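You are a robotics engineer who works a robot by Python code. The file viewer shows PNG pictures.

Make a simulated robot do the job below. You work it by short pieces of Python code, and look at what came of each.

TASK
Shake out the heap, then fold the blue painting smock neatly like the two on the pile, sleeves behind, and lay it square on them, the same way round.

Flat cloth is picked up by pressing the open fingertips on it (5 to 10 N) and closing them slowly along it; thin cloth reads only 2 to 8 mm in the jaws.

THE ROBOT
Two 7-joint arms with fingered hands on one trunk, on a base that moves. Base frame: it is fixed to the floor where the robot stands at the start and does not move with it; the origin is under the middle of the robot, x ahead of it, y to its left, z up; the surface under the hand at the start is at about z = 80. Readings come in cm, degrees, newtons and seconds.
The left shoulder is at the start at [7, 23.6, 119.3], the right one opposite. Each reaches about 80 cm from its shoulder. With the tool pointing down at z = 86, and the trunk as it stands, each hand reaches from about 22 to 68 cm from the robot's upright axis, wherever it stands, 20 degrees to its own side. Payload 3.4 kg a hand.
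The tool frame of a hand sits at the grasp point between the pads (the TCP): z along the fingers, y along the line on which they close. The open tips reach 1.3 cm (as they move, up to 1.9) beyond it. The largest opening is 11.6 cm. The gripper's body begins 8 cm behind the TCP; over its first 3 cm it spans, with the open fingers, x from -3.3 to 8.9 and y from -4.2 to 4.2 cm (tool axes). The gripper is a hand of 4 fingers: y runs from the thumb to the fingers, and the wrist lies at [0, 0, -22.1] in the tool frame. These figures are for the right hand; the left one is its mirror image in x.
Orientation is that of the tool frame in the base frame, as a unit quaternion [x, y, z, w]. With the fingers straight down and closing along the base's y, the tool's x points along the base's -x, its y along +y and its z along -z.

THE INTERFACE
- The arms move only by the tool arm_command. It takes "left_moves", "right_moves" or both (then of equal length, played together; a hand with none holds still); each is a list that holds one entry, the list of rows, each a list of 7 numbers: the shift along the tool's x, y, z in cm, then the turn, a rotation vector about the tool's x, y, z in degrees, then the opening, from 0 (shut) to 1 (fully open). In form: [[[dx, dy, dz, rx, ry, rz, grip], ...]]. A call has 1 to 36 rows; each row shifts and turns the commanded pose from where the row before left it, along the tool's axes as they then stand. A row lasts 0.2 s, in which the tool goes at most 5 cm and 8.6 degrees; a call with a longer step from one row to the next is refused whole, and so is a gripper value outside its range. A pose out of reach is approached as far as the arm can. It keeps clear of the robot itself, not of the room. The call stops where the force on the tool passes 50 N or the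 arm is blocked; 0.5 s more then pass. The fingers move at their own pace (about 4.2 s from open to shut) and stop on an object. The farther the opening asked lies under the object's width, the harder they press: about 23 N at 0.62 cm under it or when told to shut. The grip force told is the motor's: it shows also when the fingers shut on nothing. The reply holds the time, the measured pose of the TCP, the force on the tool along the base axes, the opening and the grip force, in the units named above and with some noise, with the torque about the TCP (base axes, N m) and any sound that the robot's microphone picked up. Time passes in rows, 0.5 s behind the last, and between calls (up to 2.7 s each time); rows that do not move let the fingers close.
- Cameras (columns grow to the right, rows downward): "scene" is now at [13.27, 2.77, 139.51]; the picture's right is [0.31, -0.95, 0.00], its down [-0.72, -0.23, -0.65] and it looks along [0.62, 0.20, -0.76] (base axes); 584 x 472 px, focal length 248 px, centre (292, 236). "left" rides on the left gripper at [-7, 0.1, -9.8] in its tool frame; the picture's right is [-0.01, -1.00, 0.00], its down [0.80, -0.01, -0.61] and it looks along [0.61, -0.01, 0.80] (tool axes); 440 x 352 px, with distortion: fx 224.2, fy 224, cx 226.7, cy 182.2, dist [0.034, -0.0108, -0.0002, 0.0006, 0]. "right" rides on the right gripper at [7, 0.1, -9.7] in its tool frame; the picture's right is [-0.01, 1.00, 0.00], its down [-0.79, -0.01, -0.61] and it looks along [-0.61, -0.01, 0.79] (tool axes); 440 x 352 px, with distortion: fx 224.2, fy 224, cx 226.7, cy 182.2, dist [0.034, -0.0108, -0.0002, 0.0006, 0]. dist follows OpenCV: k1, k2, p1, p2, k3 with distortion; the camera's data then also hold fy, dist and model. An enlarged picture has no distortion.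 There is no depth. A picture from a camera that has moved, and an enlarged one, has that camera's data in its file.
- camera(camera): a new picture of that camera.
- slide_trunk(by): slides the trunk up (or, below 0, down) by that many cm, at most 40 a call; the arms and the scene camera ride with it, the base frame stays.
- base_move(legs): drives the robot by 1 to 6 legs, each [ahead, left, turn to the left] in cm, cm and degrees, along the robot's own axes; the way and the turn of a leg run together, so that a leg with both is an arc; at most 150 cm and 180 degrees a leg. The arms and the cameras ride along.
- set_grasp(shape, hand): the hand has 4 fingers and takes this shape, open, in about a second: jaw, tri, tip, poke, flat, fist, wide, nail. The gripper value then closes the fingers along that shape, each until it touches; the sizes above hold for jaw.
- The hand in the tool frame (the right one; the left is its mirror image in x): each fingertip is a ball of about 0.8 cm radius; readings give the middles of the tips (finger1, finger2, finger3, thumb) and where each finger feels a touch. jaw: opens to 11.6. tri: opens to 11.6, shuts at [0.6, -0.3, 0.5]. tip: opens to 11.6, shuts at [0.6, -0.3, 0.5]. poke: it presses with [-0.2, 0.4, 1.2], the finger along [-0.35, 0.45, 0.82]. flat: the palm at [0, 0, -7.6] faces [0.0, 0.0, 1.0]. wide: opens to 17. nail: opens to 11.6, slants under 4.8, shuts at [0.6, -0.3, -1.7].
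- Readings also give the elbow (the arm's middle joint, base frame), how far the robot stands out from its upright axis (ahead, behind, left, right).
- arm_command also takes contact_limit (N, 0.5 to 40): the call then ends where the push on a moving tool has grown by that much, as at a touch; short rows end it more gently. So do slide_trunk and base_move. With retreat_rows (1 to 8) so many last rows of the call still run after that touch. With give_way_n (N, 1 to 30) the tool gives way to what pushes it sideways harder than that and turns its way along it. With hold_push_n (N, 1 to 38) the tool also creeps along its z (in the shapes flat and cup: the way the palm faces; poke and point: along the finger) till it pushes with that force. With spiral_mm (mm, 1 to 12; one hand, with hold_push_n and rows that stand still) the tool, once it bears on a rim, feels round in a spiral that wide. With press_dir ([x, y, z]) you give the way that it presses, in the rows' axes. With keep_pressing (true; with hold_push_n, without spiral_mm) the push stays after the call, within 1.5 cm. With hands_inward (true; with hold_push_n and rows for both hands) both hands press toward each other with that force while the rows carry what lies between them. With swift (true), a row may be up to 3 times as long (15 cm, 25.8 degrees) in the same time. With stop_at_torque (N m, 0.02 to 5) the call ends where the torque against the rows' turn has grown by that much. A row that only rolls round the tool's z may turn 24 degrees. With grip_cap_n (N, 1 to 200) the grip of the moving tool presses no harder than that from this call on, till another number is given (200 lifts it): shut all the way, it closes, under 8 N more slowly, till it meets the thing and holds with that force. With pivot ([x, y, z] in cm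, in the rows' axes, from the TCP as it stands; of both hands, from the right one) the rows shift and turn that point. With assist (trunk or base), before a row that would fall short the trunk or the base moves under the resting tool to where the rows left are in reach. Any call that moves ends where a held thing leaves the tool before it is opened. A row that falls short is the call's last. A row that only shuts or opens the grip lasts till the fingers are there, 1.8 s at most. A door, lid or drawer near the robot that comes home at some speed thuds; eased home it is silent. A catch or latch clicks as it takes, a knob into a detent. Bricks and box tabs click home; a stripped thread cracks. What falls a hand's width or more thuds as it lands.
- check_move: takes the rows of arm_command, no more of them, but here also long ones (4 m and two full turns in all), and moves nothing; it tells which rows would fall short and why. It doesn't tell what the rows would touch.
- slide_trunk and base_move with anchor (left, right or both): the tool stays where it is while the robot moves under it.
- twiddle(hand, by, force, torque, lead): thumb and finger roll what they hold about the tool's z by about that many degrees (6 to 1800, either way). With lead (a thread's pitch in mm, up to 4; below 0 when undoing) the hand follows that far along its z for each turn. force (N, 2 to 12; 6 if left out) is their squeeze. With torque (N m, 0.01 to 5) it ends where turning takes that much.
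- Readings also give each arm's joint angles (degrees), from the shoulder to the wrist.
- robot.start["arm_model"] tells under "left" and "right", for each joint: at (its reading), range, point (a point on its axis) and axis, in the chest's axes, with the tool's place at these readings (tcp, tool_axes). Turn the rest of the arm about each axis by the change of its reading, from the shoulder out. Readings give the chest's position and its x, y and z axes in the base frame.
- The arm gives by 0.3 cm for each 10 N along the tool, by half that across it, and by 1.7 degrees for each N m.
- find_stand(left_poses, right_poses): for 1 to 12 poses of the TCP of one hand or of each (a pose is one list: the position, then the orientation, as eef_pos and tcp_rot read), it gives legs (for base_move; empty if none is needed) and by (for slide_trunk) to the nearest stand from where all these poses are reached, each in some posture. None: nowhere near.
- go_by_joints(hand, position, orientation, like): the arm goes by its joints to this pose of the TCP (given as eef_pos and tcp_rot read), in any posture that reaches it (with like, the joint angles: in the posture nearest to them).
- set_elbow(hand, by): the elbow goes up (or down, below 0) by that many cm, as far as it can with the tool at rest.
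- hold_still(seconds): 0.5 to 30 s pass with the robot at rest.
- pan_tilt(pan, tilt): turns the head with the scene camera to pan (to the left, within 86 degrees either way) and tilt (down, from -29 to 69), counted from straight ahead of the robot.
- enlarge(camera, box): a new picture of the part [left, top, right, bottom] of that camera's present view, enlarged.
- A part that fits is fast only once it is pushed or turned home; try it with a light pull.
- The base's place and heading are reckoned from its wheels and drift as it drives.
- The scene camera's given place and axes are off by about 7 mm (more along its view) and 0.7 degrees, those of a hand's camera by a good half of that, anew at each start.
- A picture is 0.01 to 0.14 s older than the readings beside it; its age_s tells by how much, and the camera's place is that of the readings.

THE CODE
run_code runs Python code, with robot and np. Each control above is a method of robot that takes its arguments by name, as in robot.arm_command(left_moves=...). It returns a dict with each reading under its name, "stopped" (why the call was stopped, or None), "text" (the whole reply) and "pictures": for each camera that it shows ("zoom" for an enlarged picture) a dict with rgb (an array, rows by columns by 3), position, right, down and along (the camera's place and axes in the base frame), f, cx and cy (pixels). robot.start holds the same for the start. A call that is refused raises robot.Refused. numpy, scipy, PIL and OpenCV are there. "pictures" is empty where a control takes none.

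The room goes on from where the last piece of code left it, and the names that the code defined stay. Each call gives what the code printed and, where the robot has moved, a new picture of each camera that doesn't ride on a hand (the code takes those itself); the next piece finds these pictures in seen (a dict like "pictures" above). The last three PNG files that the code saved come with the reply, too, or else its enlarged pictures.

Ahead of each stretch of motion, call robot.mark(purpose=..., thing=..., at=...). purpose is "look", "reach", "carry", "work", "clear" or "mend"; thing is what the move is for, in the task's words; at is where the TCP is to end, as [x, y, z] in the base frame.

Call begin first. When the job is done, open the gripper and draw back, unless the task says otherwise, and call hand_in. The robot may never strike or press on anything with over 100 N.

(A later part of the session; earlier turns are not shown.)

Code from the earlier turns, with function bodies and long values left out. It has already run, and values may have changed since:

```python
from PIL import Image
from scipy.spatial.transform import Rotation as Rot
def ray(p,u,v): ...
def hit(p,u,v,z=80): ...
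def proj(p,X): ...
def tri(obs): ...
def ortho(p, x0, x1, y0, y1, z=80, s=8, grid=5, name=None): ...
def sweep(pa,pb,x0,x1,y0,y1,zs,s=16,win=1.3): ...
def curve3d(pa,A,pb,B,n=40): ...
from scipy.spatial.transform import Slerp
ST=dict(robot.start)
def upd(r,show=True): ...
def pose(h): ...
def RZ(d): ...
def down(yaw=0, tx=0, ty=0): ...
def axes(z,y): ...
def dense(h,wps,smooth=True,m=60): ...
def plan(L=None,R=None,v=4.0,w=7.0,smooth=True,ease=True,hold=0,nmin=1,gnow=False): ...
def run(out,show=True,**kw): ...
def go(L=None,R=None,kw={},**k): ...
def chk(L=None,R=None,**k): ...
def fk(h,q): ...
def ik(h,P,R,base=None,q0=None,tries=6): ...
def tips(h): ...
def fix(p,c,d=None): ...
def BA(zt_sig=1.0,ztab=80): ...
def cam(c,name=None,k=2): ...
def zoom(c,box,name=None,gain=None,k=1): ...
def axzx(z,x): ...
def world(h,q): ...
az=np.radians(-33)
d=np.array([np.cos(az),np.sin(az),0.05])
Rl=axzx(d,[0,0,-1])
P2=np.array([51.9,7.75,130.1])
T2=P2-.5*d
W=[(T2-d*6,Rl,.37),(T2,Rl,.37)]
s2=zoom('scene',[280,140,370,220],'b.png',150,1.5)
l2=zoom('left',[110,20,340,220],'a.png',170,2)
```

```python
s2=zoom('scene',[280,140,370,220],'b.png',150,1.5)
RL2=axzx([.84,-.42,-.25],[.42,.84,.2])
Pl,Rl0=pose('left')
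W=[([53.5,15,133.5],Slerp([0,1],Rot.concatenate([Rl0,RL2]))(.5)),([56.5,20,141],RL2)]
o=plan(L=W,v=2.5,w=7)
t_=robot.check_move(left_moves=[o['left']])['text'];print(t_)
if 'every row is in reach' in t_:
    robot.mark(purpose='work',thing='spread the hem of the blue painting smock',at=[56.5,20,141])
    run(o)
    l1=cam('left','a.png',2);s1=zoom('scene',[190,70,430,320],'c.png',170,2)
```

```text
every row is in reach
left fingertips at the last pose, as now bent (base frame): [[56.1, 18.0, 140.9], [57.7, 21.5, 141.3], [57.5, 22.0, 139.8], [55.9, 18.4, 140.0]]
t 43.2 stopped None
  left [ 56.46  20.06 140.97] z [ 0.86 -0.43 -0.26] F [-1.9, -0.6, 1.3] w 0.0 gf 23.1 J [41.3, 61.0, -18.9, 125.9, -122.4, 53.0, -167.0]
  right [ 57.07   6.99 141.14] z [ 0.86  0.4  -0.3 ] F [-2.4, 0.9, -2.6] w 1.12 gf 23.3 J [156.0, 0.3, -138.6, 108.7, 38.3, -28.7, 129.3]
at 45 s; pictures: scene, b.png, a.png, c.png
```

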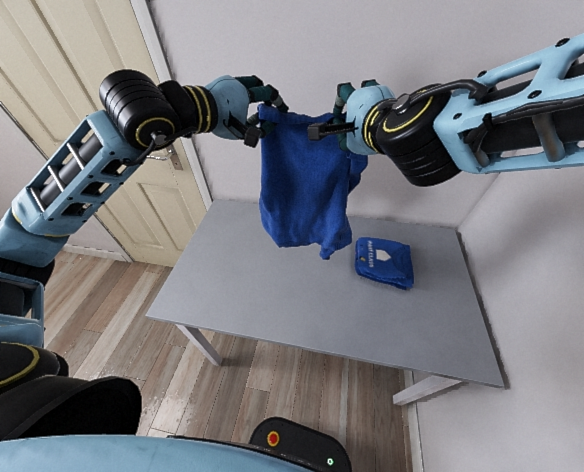

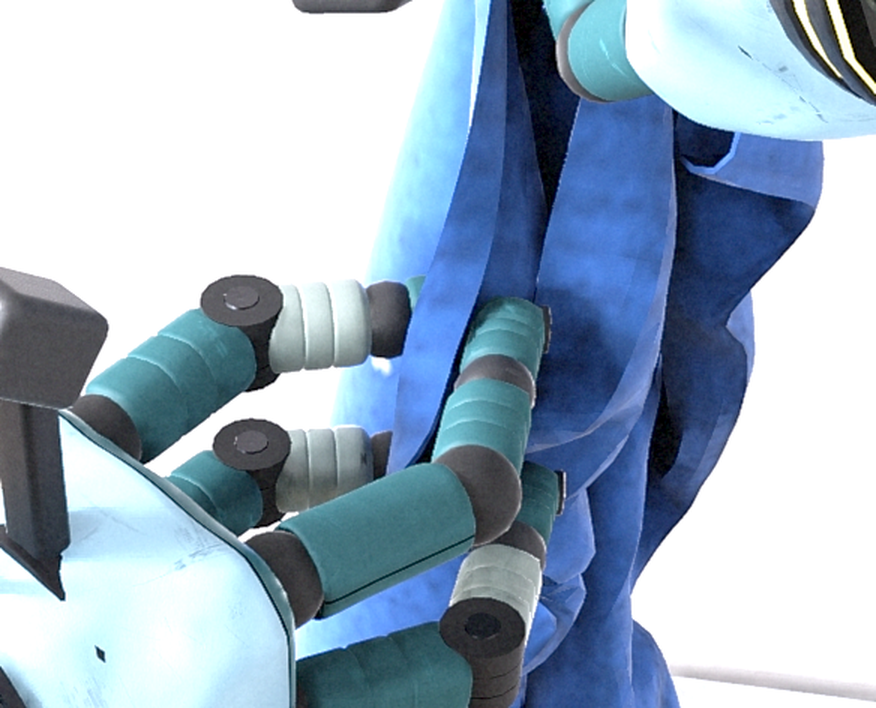

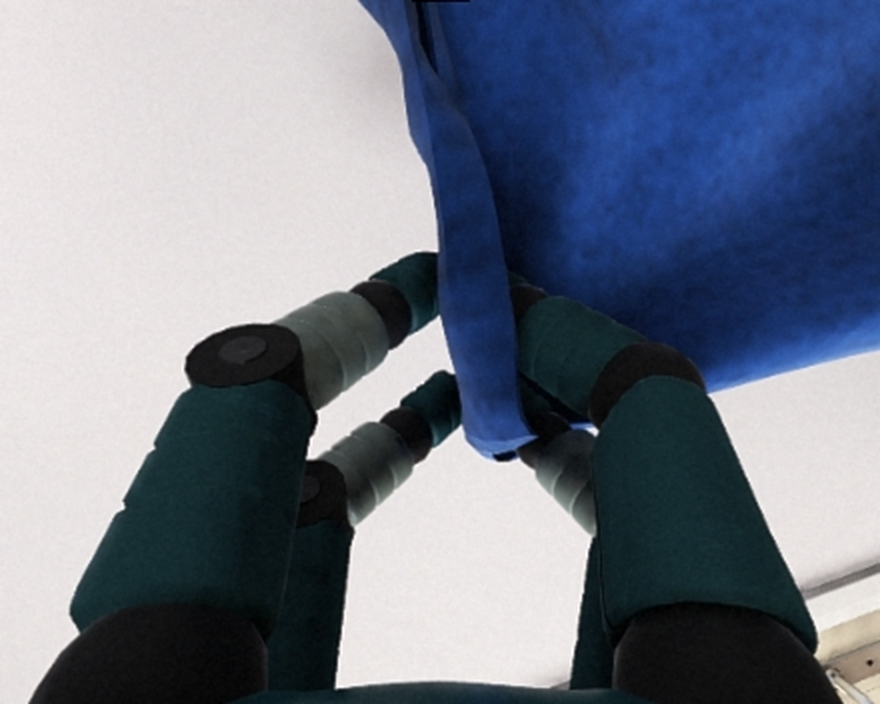

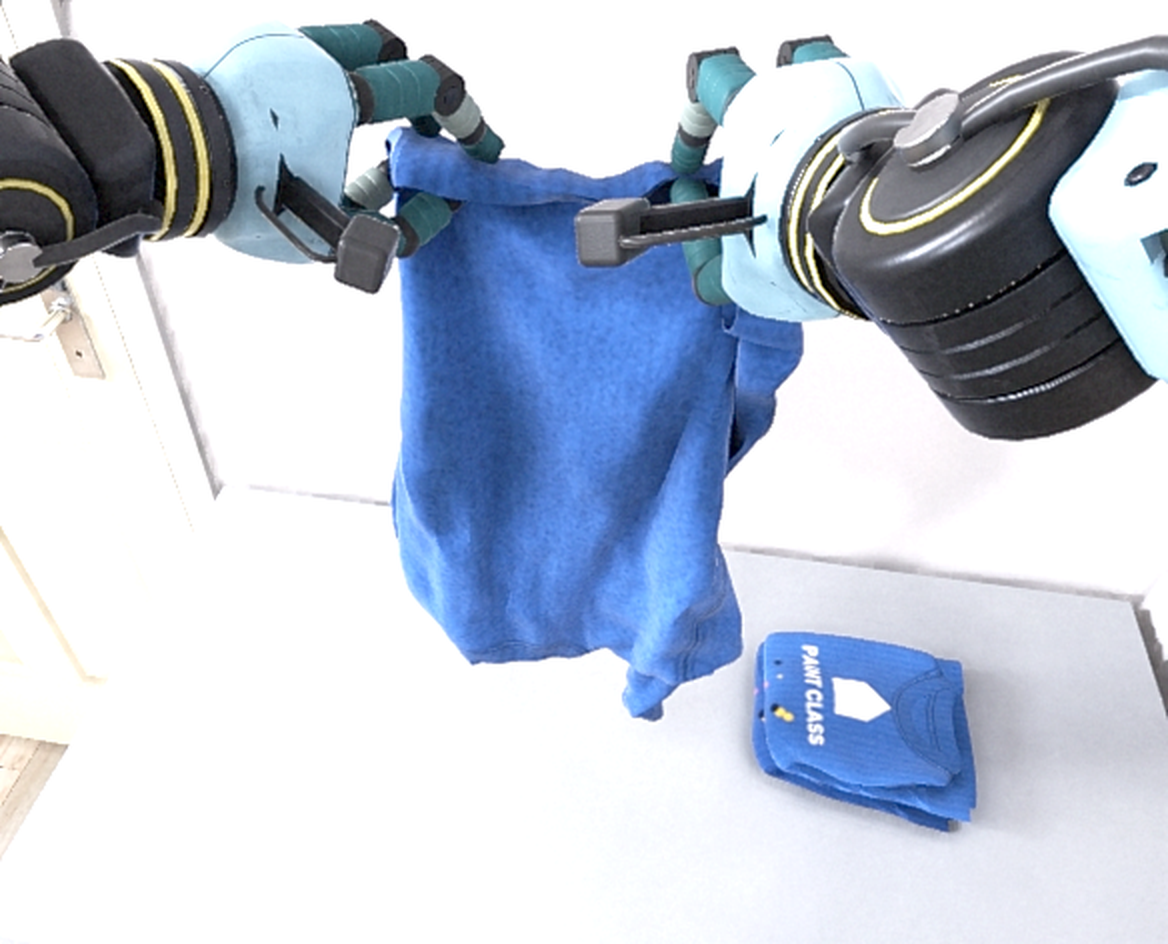

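```python
s2=zoom('scene',[245,160,375,270],'a.png',150,2)
r1=cam('right','b.png',2)
l2=zoom('left',[160,0,440,224],'c.png',130,2)
for uv in [(475,660),(600,650),(400,560),(740,640),(645,715)]: print(uv,[hit(s1,uv[0]/2,uv[1]/2,z) for z in (110,105,100,90)])
```

```text
(475, 660) [array([ 50.14,  17.57, 110.  ]), array([ 53.87,  19.06, 105.  ]), array([ 57.59,  20.56, 100.  ]), array([65.05, 23.54, 90.  ])]
(600, 650) [array([ 53.55,   9.68, 110.  ]), array([ 57.62,  10.38, 105.  ]), array([ 61.69,  11.08, 100.  ]), array([69.83, 12.48, 90.  ])]
(400, 560) [array([ 57.48,  26.07, 110.  ]), array([ 61.95,  28.42, 105.  ]), array([ 66.42,  30.77, 100.  ]), array([75.35, 35.47, 90.  ])]
(740, 640) [array([ 57.33,   0.67, 110.  ]), array([ 61.78,   0.47, 105.  ]), array([ 66.23,   0.26, 100.  ]), array([75.14, -0.16, 90.  ])]
(645, 715) [array([ 49.14,   5.56, 110.  ]), array([ 52.77,   5.85, 105.  ]), array([ 56.4 ,   6.13, 100.  ]), array([63.66,  6.7 , 90.  ])]
at 50 s; pictures: a.png, b.png, c.png
```

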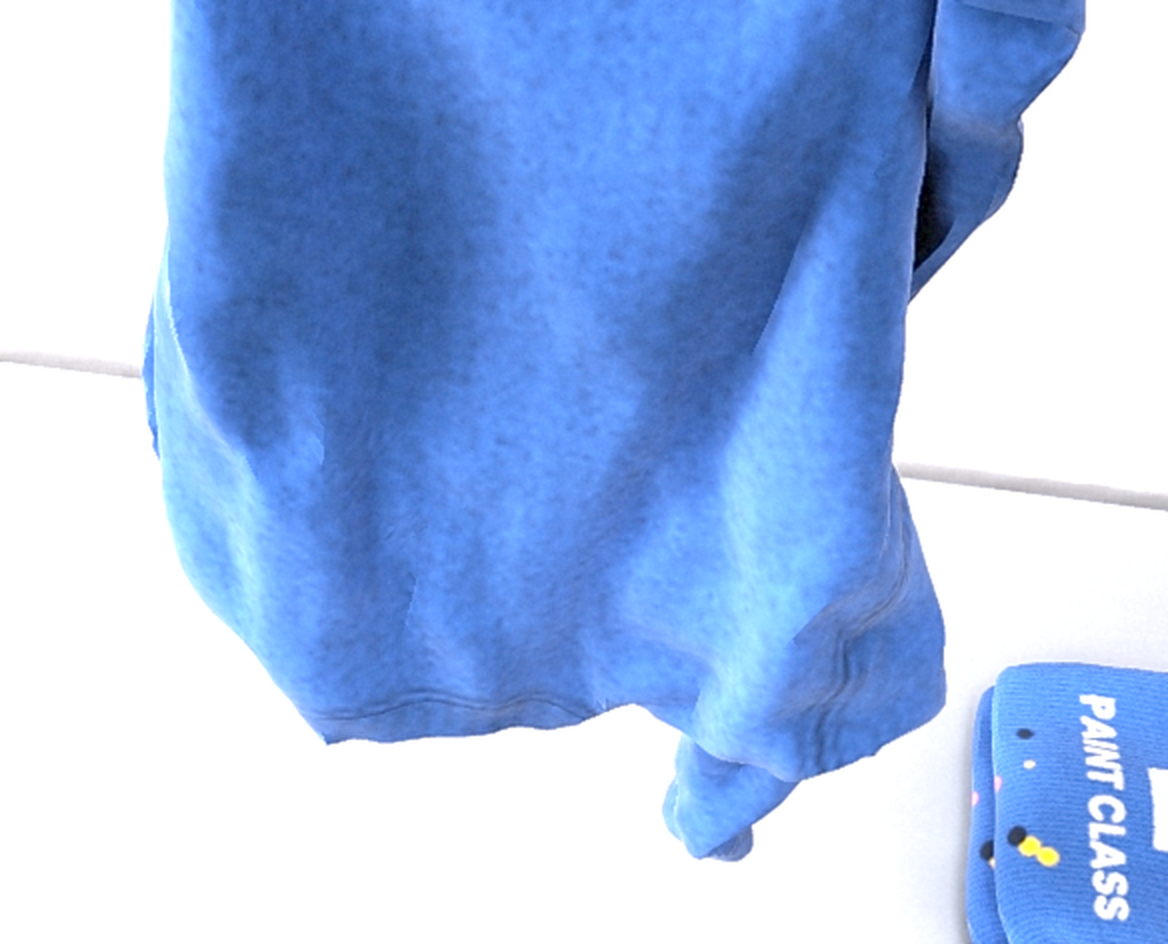

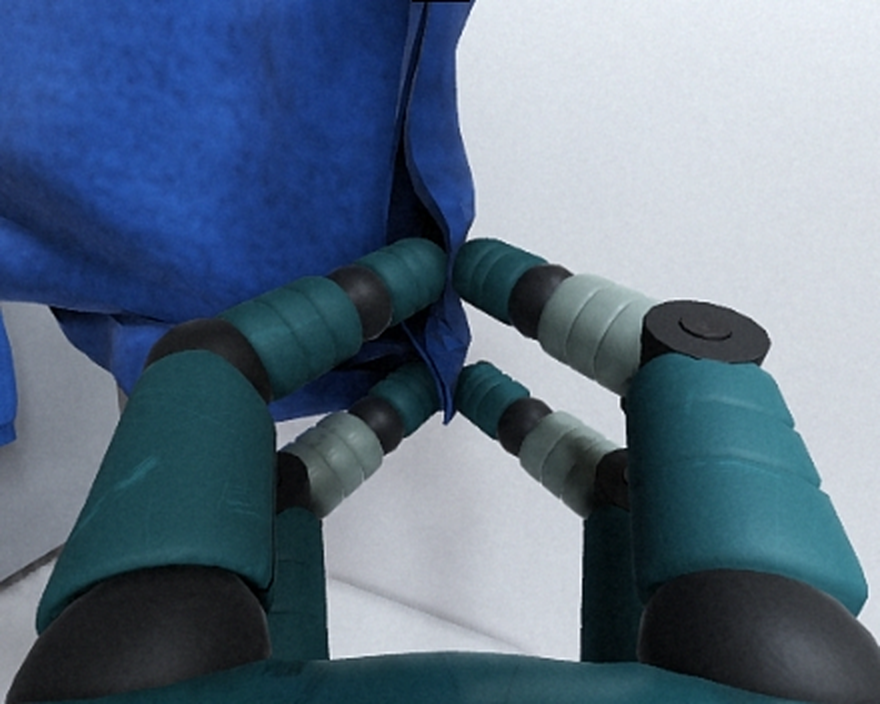

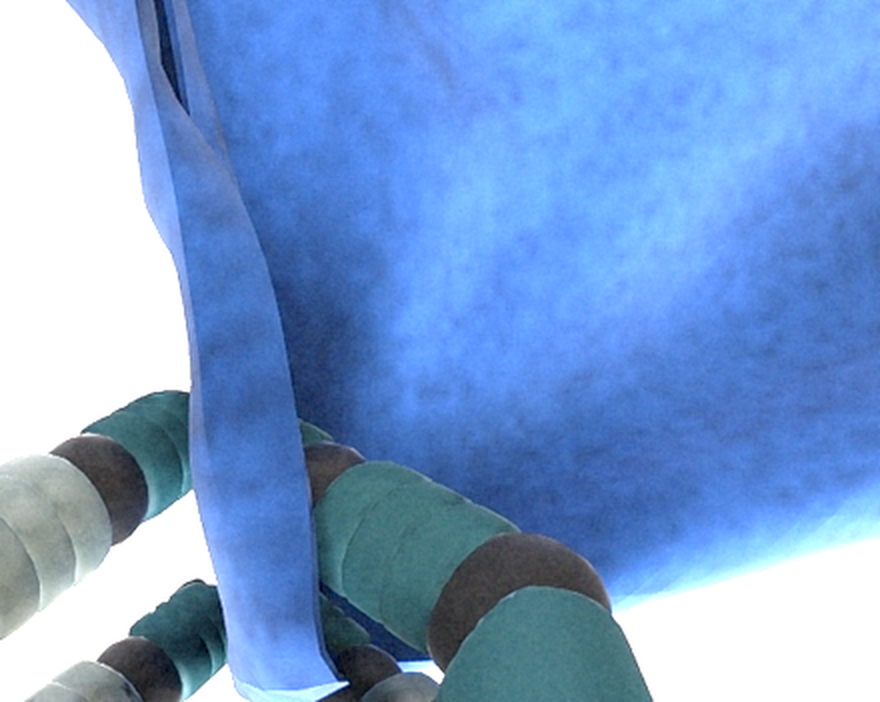

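```python
TO=np.array([30.6,60.2]);TA=7.0
def T(d,v,z): 
    a=np.radians(TA);return np.array([TO[0]+d*np.cos(a)-v*np.sin(a),TO[1]+d*np.sin(a)+v*np.cos(a),z])
def toT(P):
    P=np.array(P,float);a=np.radians(TA);x=P[...,0]-TO[0];y=P[...,1]-TO[1];return np.stack([x*np.cos(a)+y*np.sin(a),-x*np.sin(a)+y*np.cos(a),P[...,2]],-1)
def RT(R): return RZ(TA)*R
def drive(x,y,hd,**kw):
    b=ST['robot x, y, heading'];m=np.radians((b[2]+hd)/2);dx,dy=x-b[0],y-b[1]
    r=upd(robot.base_move(legs=[[float(dx*np.cos(m)+dy*np.sin(m)),float(-dx*np.sin(m)+dy*np.cos(m)),float(hd-b[2])]],**kw));print(ST['robot x, y, heading']);return r
robot.mark(purpose='carry',thing='blue painting smock to the free part of the table',at=list(map(float,T(26,-29,141))))
drive(*T(-29,-42,0)[:2],7)
print(toT(pose('left')[0]),toT(pose('right')[0]))
def orthoT(p,d0,d1,v0,v1,z=79.8,s=10,grid=5,name=None,gain=None):
    q=dict(p);B=RZ(-TA)
    q['position']=toT(p['position'])
    for k in('right','down','along'): q[k]=B.apply(np.array(p[k]))
    if gain: q['rgb']=np.clip((p['rgb']/gain)**0.7*255,0,255).astype(np.uint8)
    return ortho(q,d0,d1,v0,v1,z,s,grid,name)
q=cam('scene');orthoT(q,-10,70,-120,10,79.6,8,10,'a.png');
```

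```text
t 52.3 stopped None
  left [ 60.06  42.09 141.01] z [ 0.91 -0.32 -0.26] F [-2.2, 0.0, 1.3] w 0.0 gf 22.8 J [41.1, 61.0, -18.9, 126.1, -122.7, 52.7, -167.0]
  right [ 62.32  29.19 141.17] z [ 0.8   0.51 -0.3 ] F [-2.3, 1.0, -2.0] w 1.12 gf 22.6 J [156.0, 0.4, -138.6, 108.8, 38.3, -28.7, 129.3]
[6.51, 15.35, 7.4]
[ 27.03 -21.57 141.01] [ 27.7  -34.64 141.17]
at 53 s; pictures: scene, a.png
```

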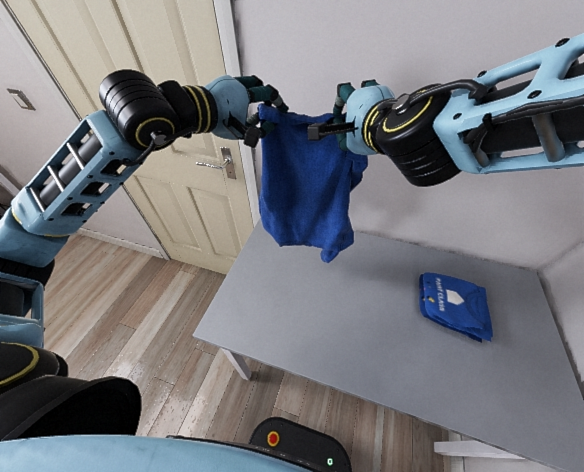

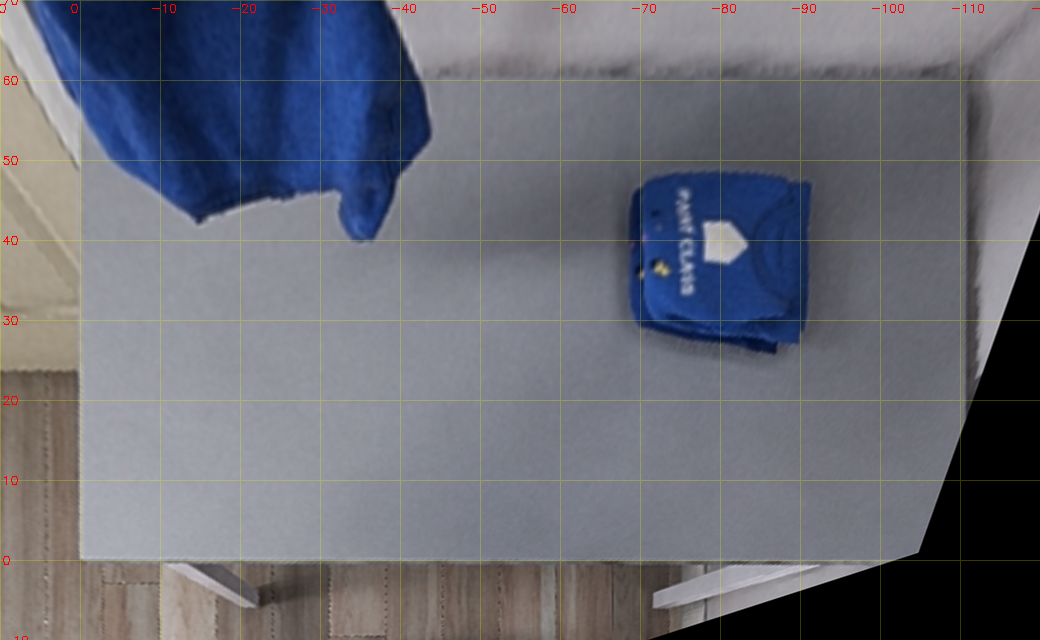

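```python
def hand(side,pitch,toe=25,roll=0):
    # side +1 left, -1 right; tool x to the left (hem along it); pitch down from level
    p=np.radians(pitch);t=np.radians(toe)
    z=np.array([np.cos(p)*np.cos(t),-side*np.sin(t),-np.sin(p)*np.cos(t)])
    return RT(axzx(z,[0,1,0])*Rot.from_euler('z',roll,degrees=True))
VC=-42
path=[(43,137,20),(41,119,32),(23,100,48),(5,83.5,62)]
WL=[(T(d_,VC+6.7,z_),hand(1,p_,28)) for d_,z_,p_ in path];WR=[(T(d_,VC-6.7,z_),hand(-1,p_,26)) for d_,z_,p_ in path]
chk(L=WL,R=WR,v=3,w=6)
for w in WL: print(ik('left',*w,tries=1))
for w in WR: print(ik('right',*w,tries=1))
```

```text
33 rows: every row is in reach
left fingertips at the last pose, as now bent (base frame): [[40.5, 24.0, 84.0], [40.3, 27.4, 82.4], [38.9, 27.3, 81.6], [39.5, 24.0, 83.7]]
right fingertips at the last pose, as now bent (base frame): [[41.6, 14.3, 84.3], [42.7, 11.0, 82.8], [41.4, 10.9, 82.0], [40.2, 14.2, 83.6]]
(np.float64(0.01), array([  85.,   32.,  -75.,   79., -125.,   33., -141.]), 31.0, array([ 33.,  55., 138.]))
(np.float64(0.01), array([  68.,   31.,  -75.,   77., -129.,   29., -140.]), 32.0, array([ 32.,  54., 131.]))
(np.float64(0.0), array([  35.,   41.,  -68.,  100., -153.,   34., -124.]), 11.0, array([ 22.,  57., 121.]))
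(np.float64(0.0), array([  -4.,   32.,  -51.,   95., -162.,   29., -139.]), 2.0, array([  9.,  52., 115.]))
(np.float64(0.01), array([ 95.,  35., -89.,  81.,  53., -29.,  52.]), 58.0, array([ 42., -18., 141.]))
(np.float64(0.01), array([ 78.,  34., -90.,  79.,  47., -26.,  55.]), 57.0, array([ 41., -17., 134.]))
(np.float64(0.0), array([ 52.,  45., -90., 102.,  19., -32.,  79.]), 42.0, array([ 35., -22., 126.]))
(np.float64(0.0), array([ 19.,  42., -82.,  96.,  -1., -28.,  84.]), 48.0, array([ 26., -22., 118.]))
at 54 s; pictures: scene
```

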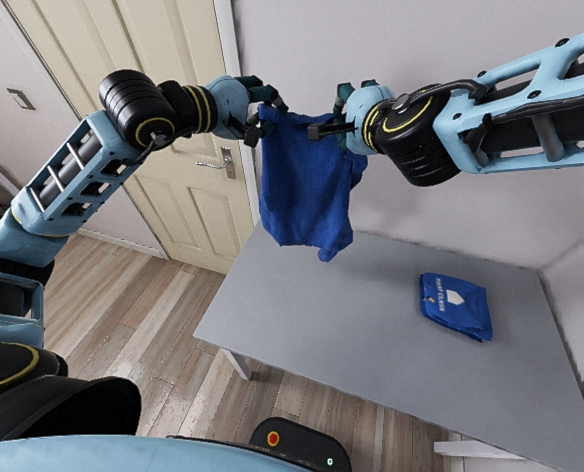

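```python
path=[(43,137,20),(42,120,32),(24,101,48),(5,84,62)]
WL=[(T(d_,VC+6.7,z_),hand(1,p_,28)) for d_,z_,p_ in path];WR=[(T(d_,VC-6.7,z_),hand(-1,p_,26)) for d_,z_,p_ in path]
robot.mark(purpose='work',thing='lay the blue painting smock out flat',at=list(map(float,T(5,VC,84))))
go(L=WL,R=WR,v=2.8,w=6)
q=cam('scene','b.png',1.5);orthoT(q,-10,65,-80,-5,80,12,5,'a.png',170);
```

```text
t 62.5 stopped None
  left [39.97 25.76 83.97] z [ 0.47 -0.41 -0.78] F [-0.5, 0.7, 1.2] w 0.0 gf 22.9 J [-4.2, 33.7, -51.5, 97.0, -164.6, 29.2, -135.0]
  right [41.55 12.52 83.96] z [ 0.36  0.49 -0.8 ] F [-3.2, -0.2, -1.2] w 1.12 gf 23.1 J [44.9, 39.6, -114.6, 98.3, -14.3, -32.0, 119.8]
at 63 s; pictures: scene, b.png, a.png
```

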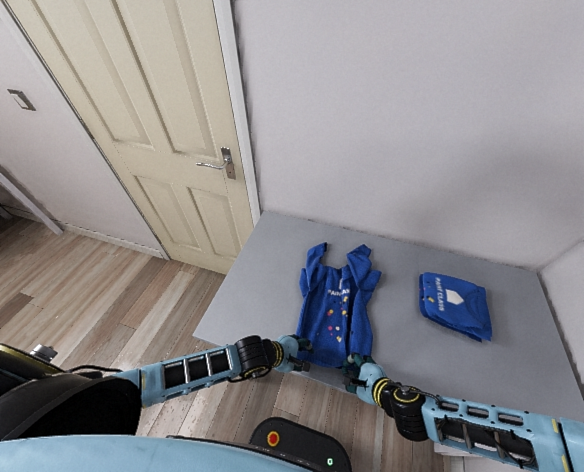

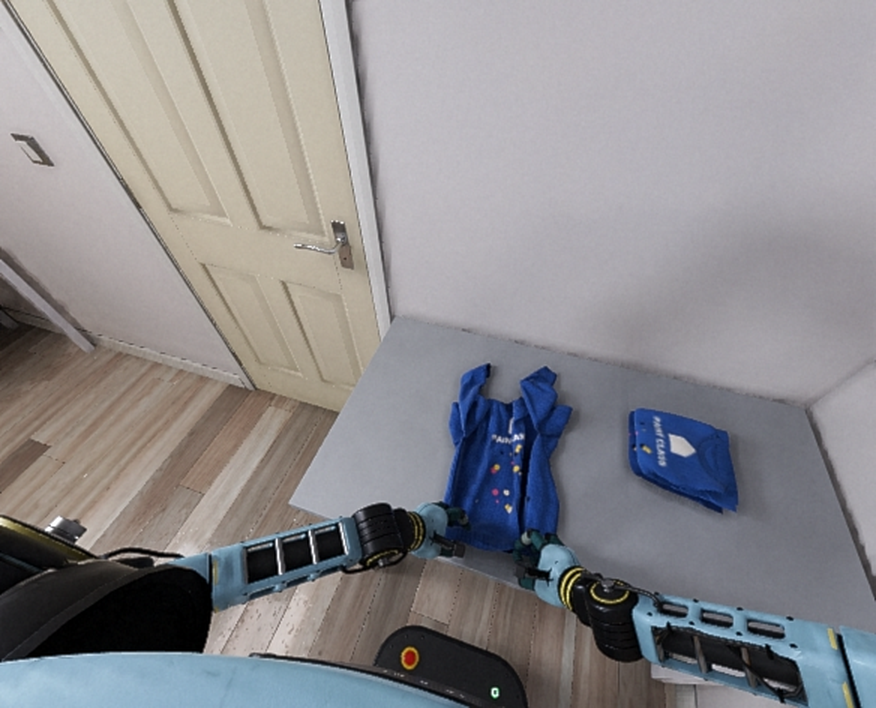

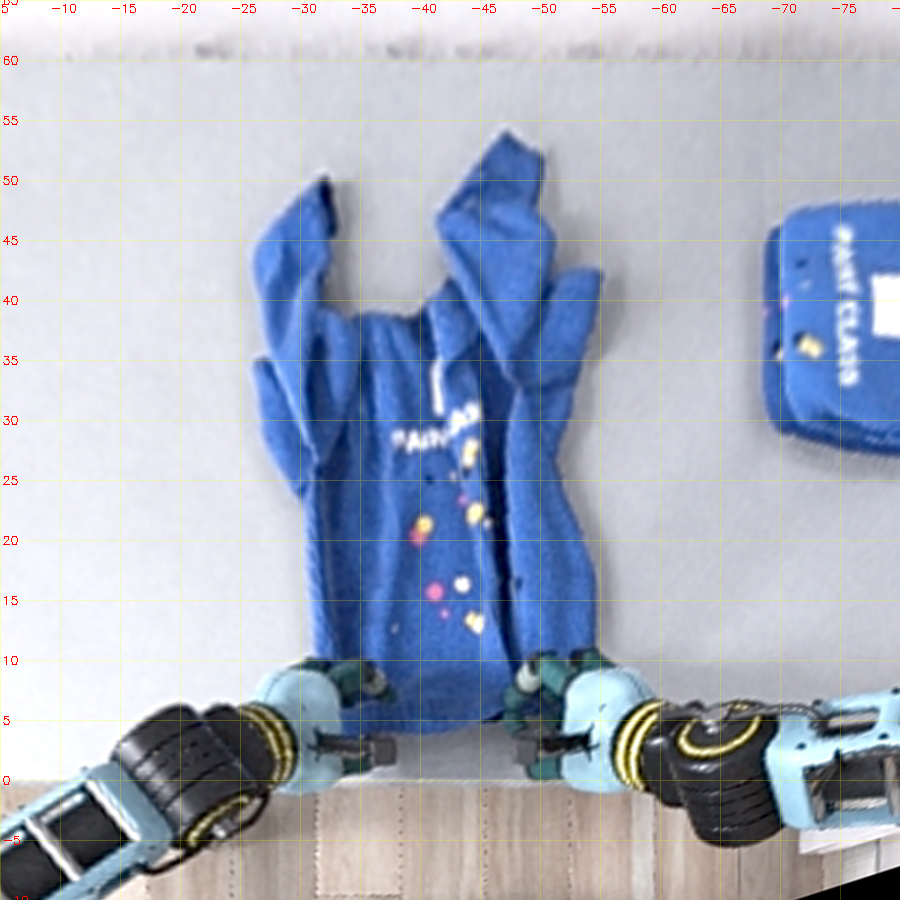

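```python
s1=zoom('scene',[285,235,395,325],'a.png',170,2)
s2=zoom('scene',[285,300,395,390],'b.png',170,2)
r1=cam('right','c.png',2)
```

```text
at 63 s; pictures: a.png, b.png, c.png
```

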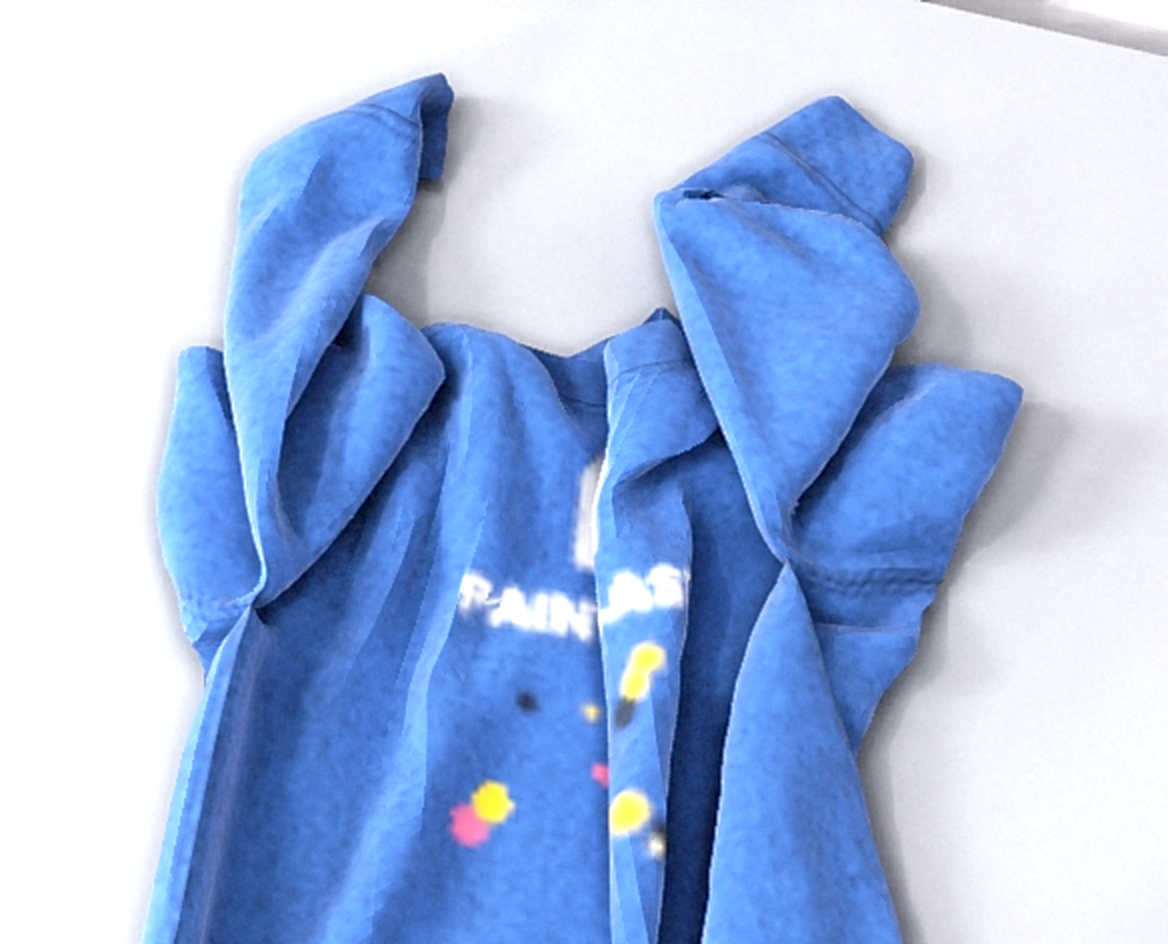

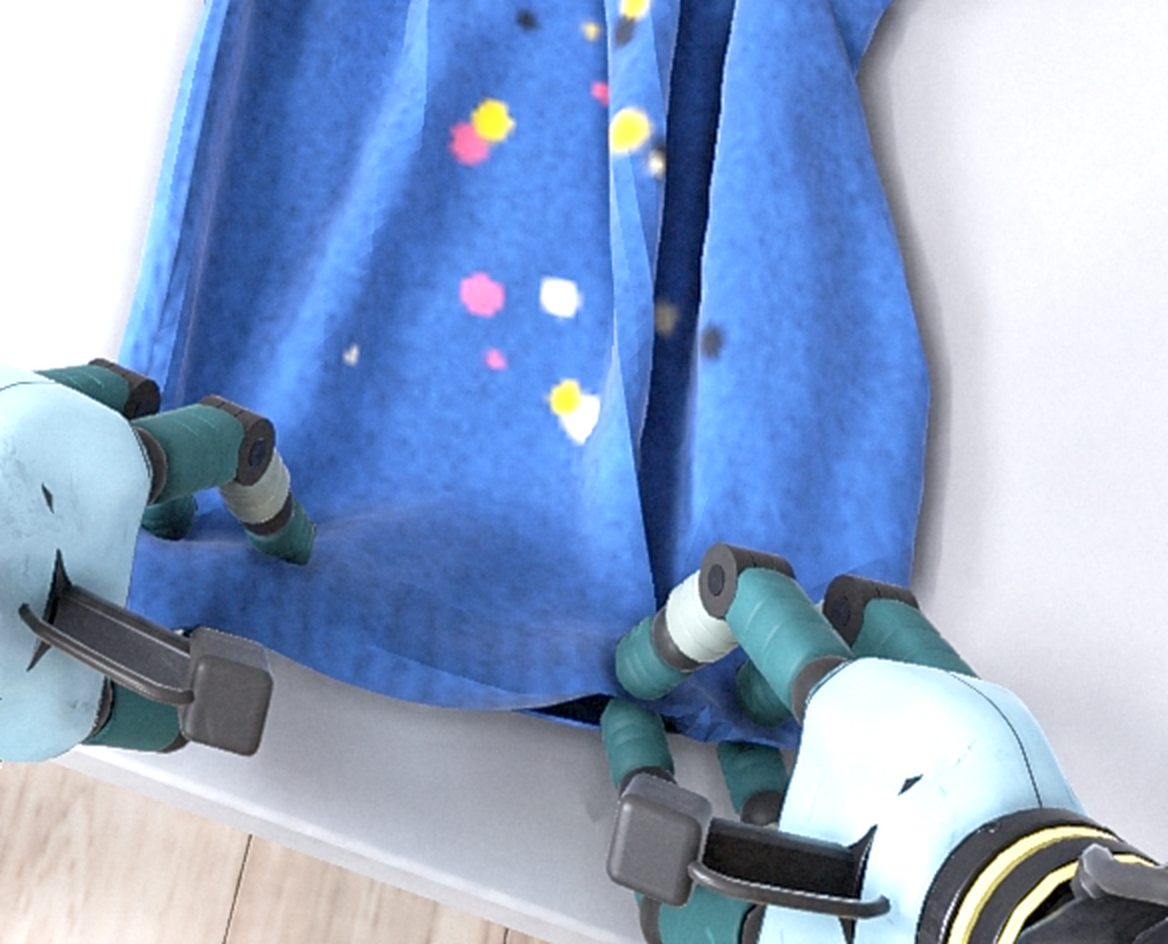

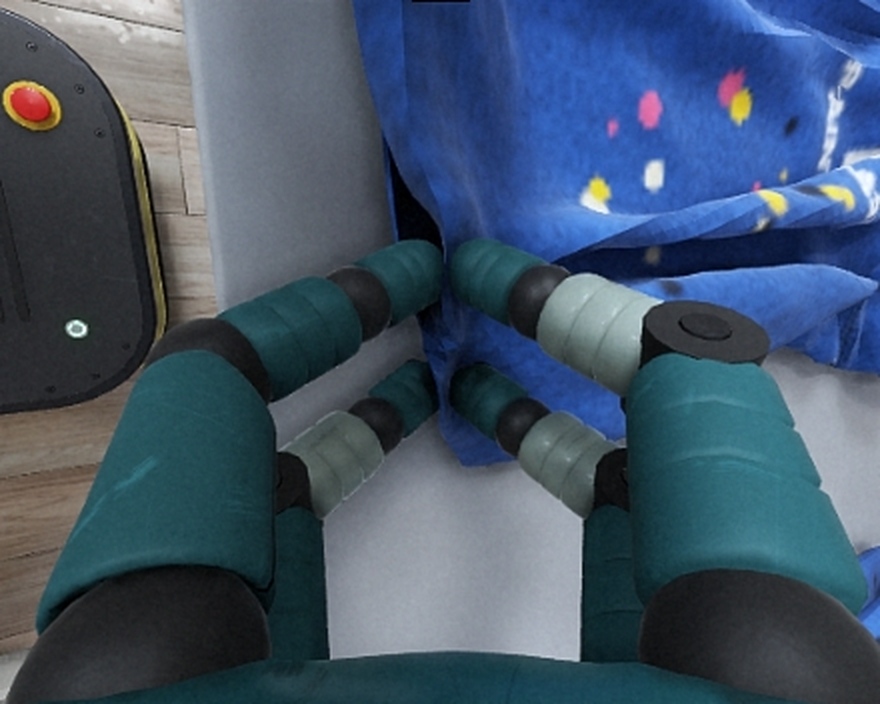

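```python
WL=[(T(-1,VC+6.7,83.5),hand(1,70,28))];WR=[(T(-1,VC-6.7,83.5),hand(-1,70,26))]
o=plan(L=WL,R=WR,v=2,w=6)
t_=robot.check_move(left_moves=[o['left']],right_moves=[o['right']])['text'];print(t_)
if 'every row is in reach' in t_:
    for h in o: o[h]+=[[0,0,0,0,0,0,.36]]
    run(o)
    robot.mark(purpose='clear',thing='hem of the blue painting smock',at=list(map(float,T(-3,VC,92))))
    WL=[(T(-3.5,VC+9.5,85.5),hand(1,72,28),.45),(T(0,VC+13,94),RT(down(-70,0,0))*Rot.from_euler('y',0,degrees=True),.55)]
    WR=[(T(-3.5,VC-9.5,85.5),hand(-1,72,26),.45),(T(0,VC-13,94),RT(down(-70,0,0)),.55)]
    chk(L=WL,R=WR)
    s1=zoom('scene',[280,245,400,400],'a.png',170,2)
```

```text
every row is in reach
left fingertips at the last pose, as now bent (base frame): [[34.6, 23.3, 84.1], [34.1, 26.7, 82.3], [32.7, 26.5, 81.8], [33.6, 23.2, 83.9]]
right fingertips at the last pose, as now bent (base frame): [[35.6, 13.6, 84.3], [36.6, 10.3, 82.7], [35.2, 10.2, 82.1], [34.3, 13.4, 83.7]]
t 64.6 stopped None
  left [33.91 25.16 83.51] z [ 0.35 -0.43 -0.83] F [-0.5, 1.0, 0.9] w 4.28 gf 0.0 J [-8.1, 37.5, -53.3, 102.5, -161.2, 33.4, -132.7]
  right [35.56 11.81 83.43] z [ 0.25  0.47 -0.84] F [-3.5, -0.8, -1.1] w 4.1 gf 0.2 J [43.1, 41.4, -116.8, 103.5, -8.8, -33.4, 117.1]
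10 rows: every row is in reach
left fingertips at the last pose, as now bent (base frame): [[37.6, 31.0, 93.5], [35.9, 34.4, 93.5], [30.7, 31.7, 93.5], [32.4, 28.3, 93.5]]
right fingertips at the last pose, as now bent (base frame): [[39.0, 8.6, 93.5], [40.7, 5.2, 93.5], [35.5, 2.6, 93.5], [33.8, 5.9, 93.5]]
at 66 s; pictures: scene, a.png
```

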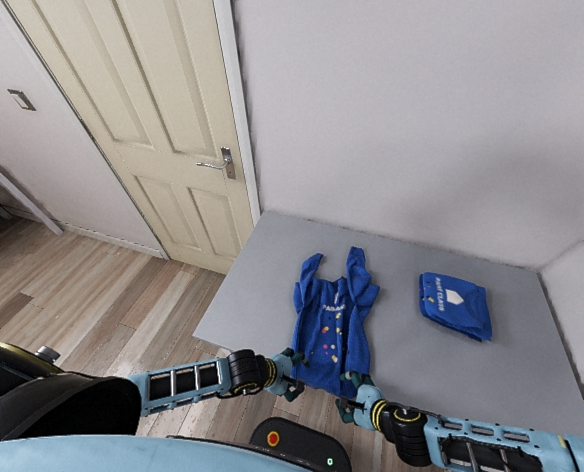

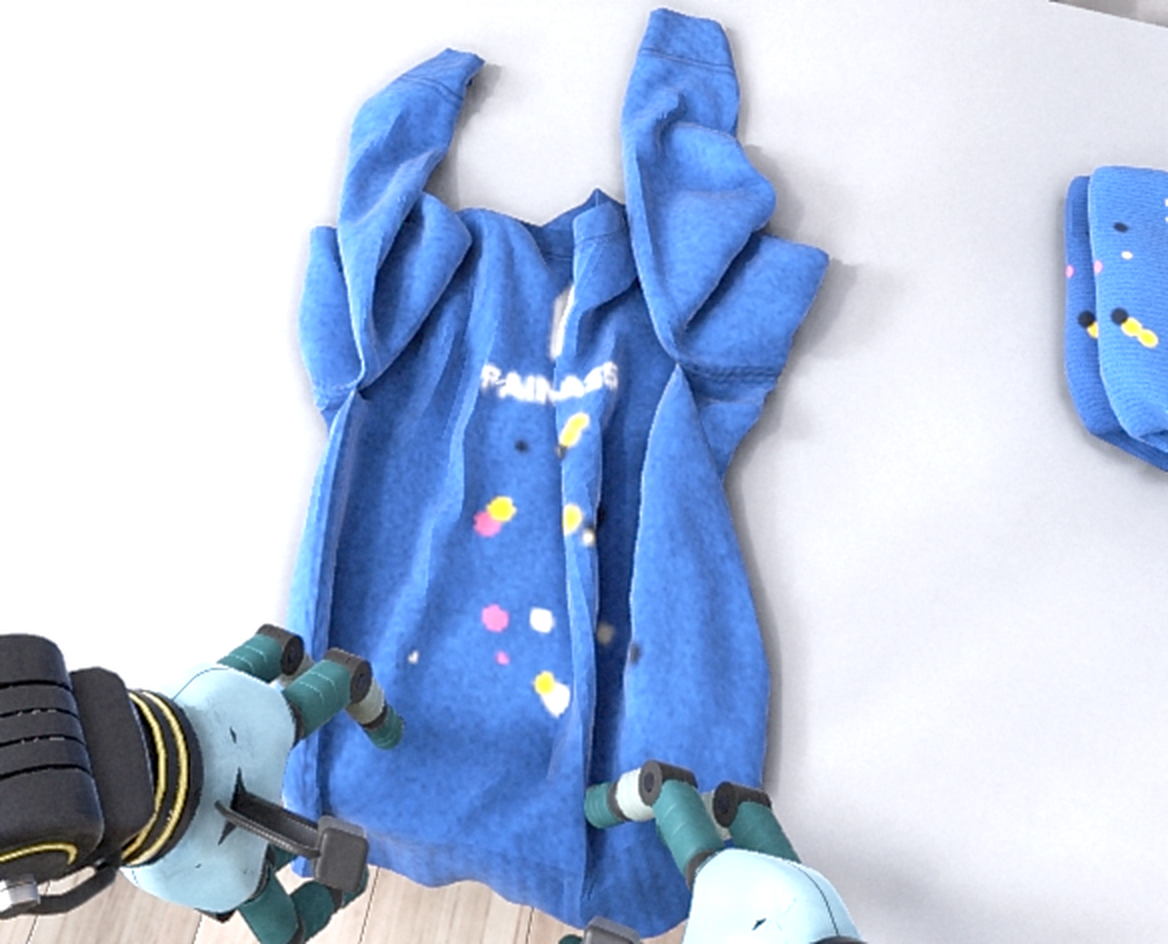

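```python
orthoT(s1,10,55,-62,-20,80.5,20,2,'a.png',170);
Image.fromarray(np.hstack([cam('left')['rgb'],cam('right')['rgb']])).save('b.png')
bs=(*T(-22,-42,0)[:2],7,115)
for h,P,yaw in [('left',T(42,-30,81.3),-30),('left',T(42,-30,81.3),0),('right',T(45,-47,81.3),10),('left',T(15,-12,84),90),('right',T(15,-70,84),-90),('left',T(15,-12,84),45),('right',T(15,-70,84),-45)]:
    for tilt in(0,15):
        print(h,yaw,tilt,ik(h,P,RT(Rot.from_euler('y',-tilt,degrees=True)*down(yaw)),bs,tries=2))
```

```text
left -30 0 (np.float64(1.28), array([  77.,   -5.,  -75.,   12., -108.,   79., -103.]), 10.0, array([ 45.,  38., 110.]))
left -30 15 (np.float64(0.0), array([  78.,   16.,  -94.,   53., -104.,   66.,  -79.]), 39.0, array([ 43.,  48., 110.]))
left 0 0 (np.float64(1.28), array([  77.,   -5.,  -76.,   12., -108.,   79.,  -73.]), 10.0, array([ 45.,  38., 110.]))
left 0 15 (np.float64(0.0), array([  78.,   16.,  -94.,   53., -104.,   66.,  -49.]), 39.0, array([ 43.,  48., 109.]))
right 10 0 (np.float64(5.06), array([  80.,  -11., -104.,   11.,  100.,  -73.,  -77.]), 9.0, array([ 48.,   4., 110.]))
right 10 15 (np.float64(0.87), array([  78.,  -13., -103.,   12.,   91.,  -63.,  -73.]), 10.0, array([ 48.,   5., 109.]))
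left 90 0 (np.float64(0.0), array([  63.,   78.,  -79.,  124., -103.,   80.,   46.]), 20.0, array([ 22.,  67., 112.]))
left 90 15 (np.float64(0.0), array([  34.,   87.,  -55.,  136., -119.,   68.,   53.]), 8.0, array([ 18.,  67., 113.]))
right -90 0 (np.float64(0.0), array([ 65.,  75., -80., 125.,  76., -82.,  51.]), 19.0, array([ 36., -31., 111.]))
right -90 15 (np.float64(0.0), array([ 41.,  83., -62., 137.,  58., -72.,  57.]), 7.0, array([ 32., -33., 111.]))
left 45 0 (np.float64(0.0), array([  49.,   77.,  -64.,  124., -105.,   83.,    1.]), 20.0, array([ 22.,  67., 111.]))
left 45 15 (np.float64(0.0), array([ -31.,  109.,    4.,  136., -114.,   51.,   18.]), 8.0, array([ 22.,  66., 122.]))
right -45 0 (np.float64(0.0), array([ 65.,  75., -80., 125.,  76., -82.,   6.]), 19.0, array([ 36., -31., 111.]))
right -45 15 (np.float64(0.0), array([ 41.,  83., -62., 137.,  58., -72.,  12.]), 7.0, array([ 32., -33., 111.]))
at 67 s; pictures: a.png, b.png
```

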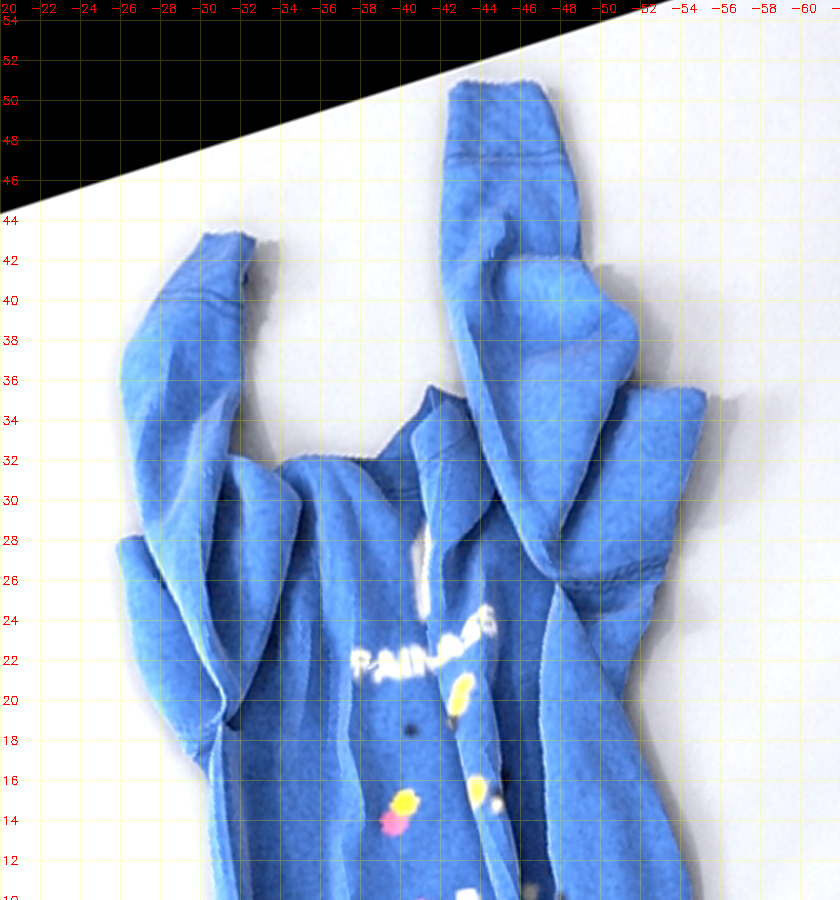

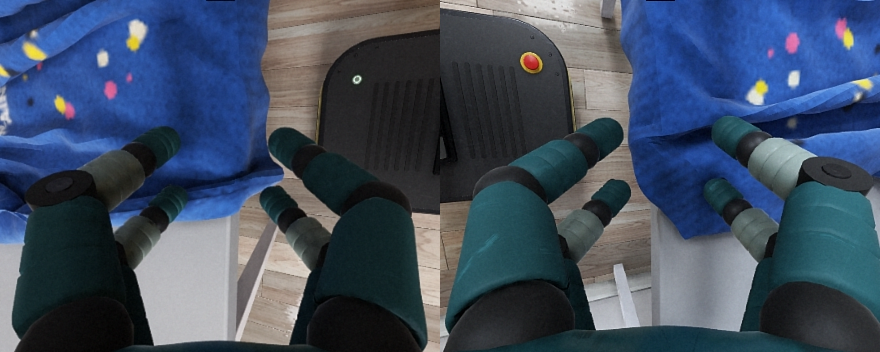

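```python
def dn(yaw=0,fwd=0,lean=0):
    # table frame: fingers down, closing line turned by yaw from the table's length; fwd: fingers point ahead; lean: fingers point left
    return RT(Rot.from_euler('x',lean,degrees=True)*Rot.from_euler('y',-fwd,degrees=True)*down(yaw))
WL=[(T(-1.5,VC+9.5,89),hand(1,72,28),.6),(T(28,-29,117),dn(-18,12,-2),.62)]
WR=[(T(-1.5,VC-9.5,89),hand(-1,72,26),.6),(T(33,-46,117),dn(0,14,2),.72)]
o=plan(L=WL,R=WR,v=4,w=7.5)
t_=robot.check_move(left_moves=[o['left']],right_moves=[o['right']])['text'];print(len(o['left']),t_)
if 'every row is in reach' in t_:
    robot.mark(purpose='reach',thing='cuffs of the blue painting smock',at=list(map(float,T(46,-45,81.5))))
    run(o)
    drive(*T(-17,-42,0)[:2],7)
    upd(robot.slide_trunk(by=-25));print(ST['chest position'])
    print(toT(pose('left')[0]),toT(pose('right')[0]))
    l1=cam('left');r1=cam('right')
    Image.fromarray(np.hstack([orthoT(l1,25,55,-55,-20,80.3,16,2,gain=170),orthoT(r1,25,55,-60,-25,80.3,16,2,gain=170)])).save('a.png')
```

```text
18 every row is in reach
left fingertips at the last pose, as now bent (base frame): [[64.3, 37.1, 117.1], [60.7, 37.8, 116.3], [59.6, 32.1, 116.1], [63.3, 31.4, 116.9]]
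right fingertips at the last pose, as now bent (base frame): [[66.9, 21.2, 116.2], [70.5, 21.6, 117.1], [71.2, 15.9, 116.9], [67.7, 15.4, 116.0]]
t 70.8 stopped None
  left [ 61.9   34.67 117.12] z [ 0.21 -0.   -0.98] F [-0.5, 0.3, -0.1] w 7.16 gf 0.1 J [61.3, 22.1, -49.1, 85.0, -129.5, 103.6, -64.2]
  right [ 68.96  18.56 117.03] z [ 0.23  0.06 -0.97] F [0.0, -0.2, -0.5] w 8.57 gf 0.0 J [100.7, 9.5, -110.3, 60.3, 99.0, -69.0, -39.5]
t 73.2 stopped None
  left [ 74.2   35.31 117.08] z [ 0.21 -0.01 -0.98] F [-0.5, 0.1, 0.4] w 7.16 gf 0.1 J [61.2, 22.1, -49.1, 85.2, -129.6, 103.5, -64.2]
  right [ 81.21  19.12 116.98] z [ 0.24  0.06 -0.97] F [0.2, 0.0, -0.5] w 8.57 gf 0.0 J [100.7, 9.7, -110.4, 60.6, 98.8, -68.6, -39.4]
[18.57, 16.31, 6.8]
t 76.8 stopped None
  left [74.19 35.27 92.18] z [ 0.21 -0.01 -0.98] F [-0.4, 0.3, 0.6] w 7.16 gf 0.1 J [61.2, 22.0, -48.9, 85.1, -129.8, 103.7, -64.3]
  right [81.18 19.12 92.05] z [ 0.24  0.06 -0.97] F [0.1, -0.1, 0.0] w 8.57 gf 0.0 J [100.8, 9.7, -110.4, 60.6, 98.8, -68.5, -39.3]
[19.21, 16.4, 114.21]
[ 40.23 -30.06  92.18] [ 45.2  -46.94  92.05]
at 77 s; pictures: scene, a.png
```

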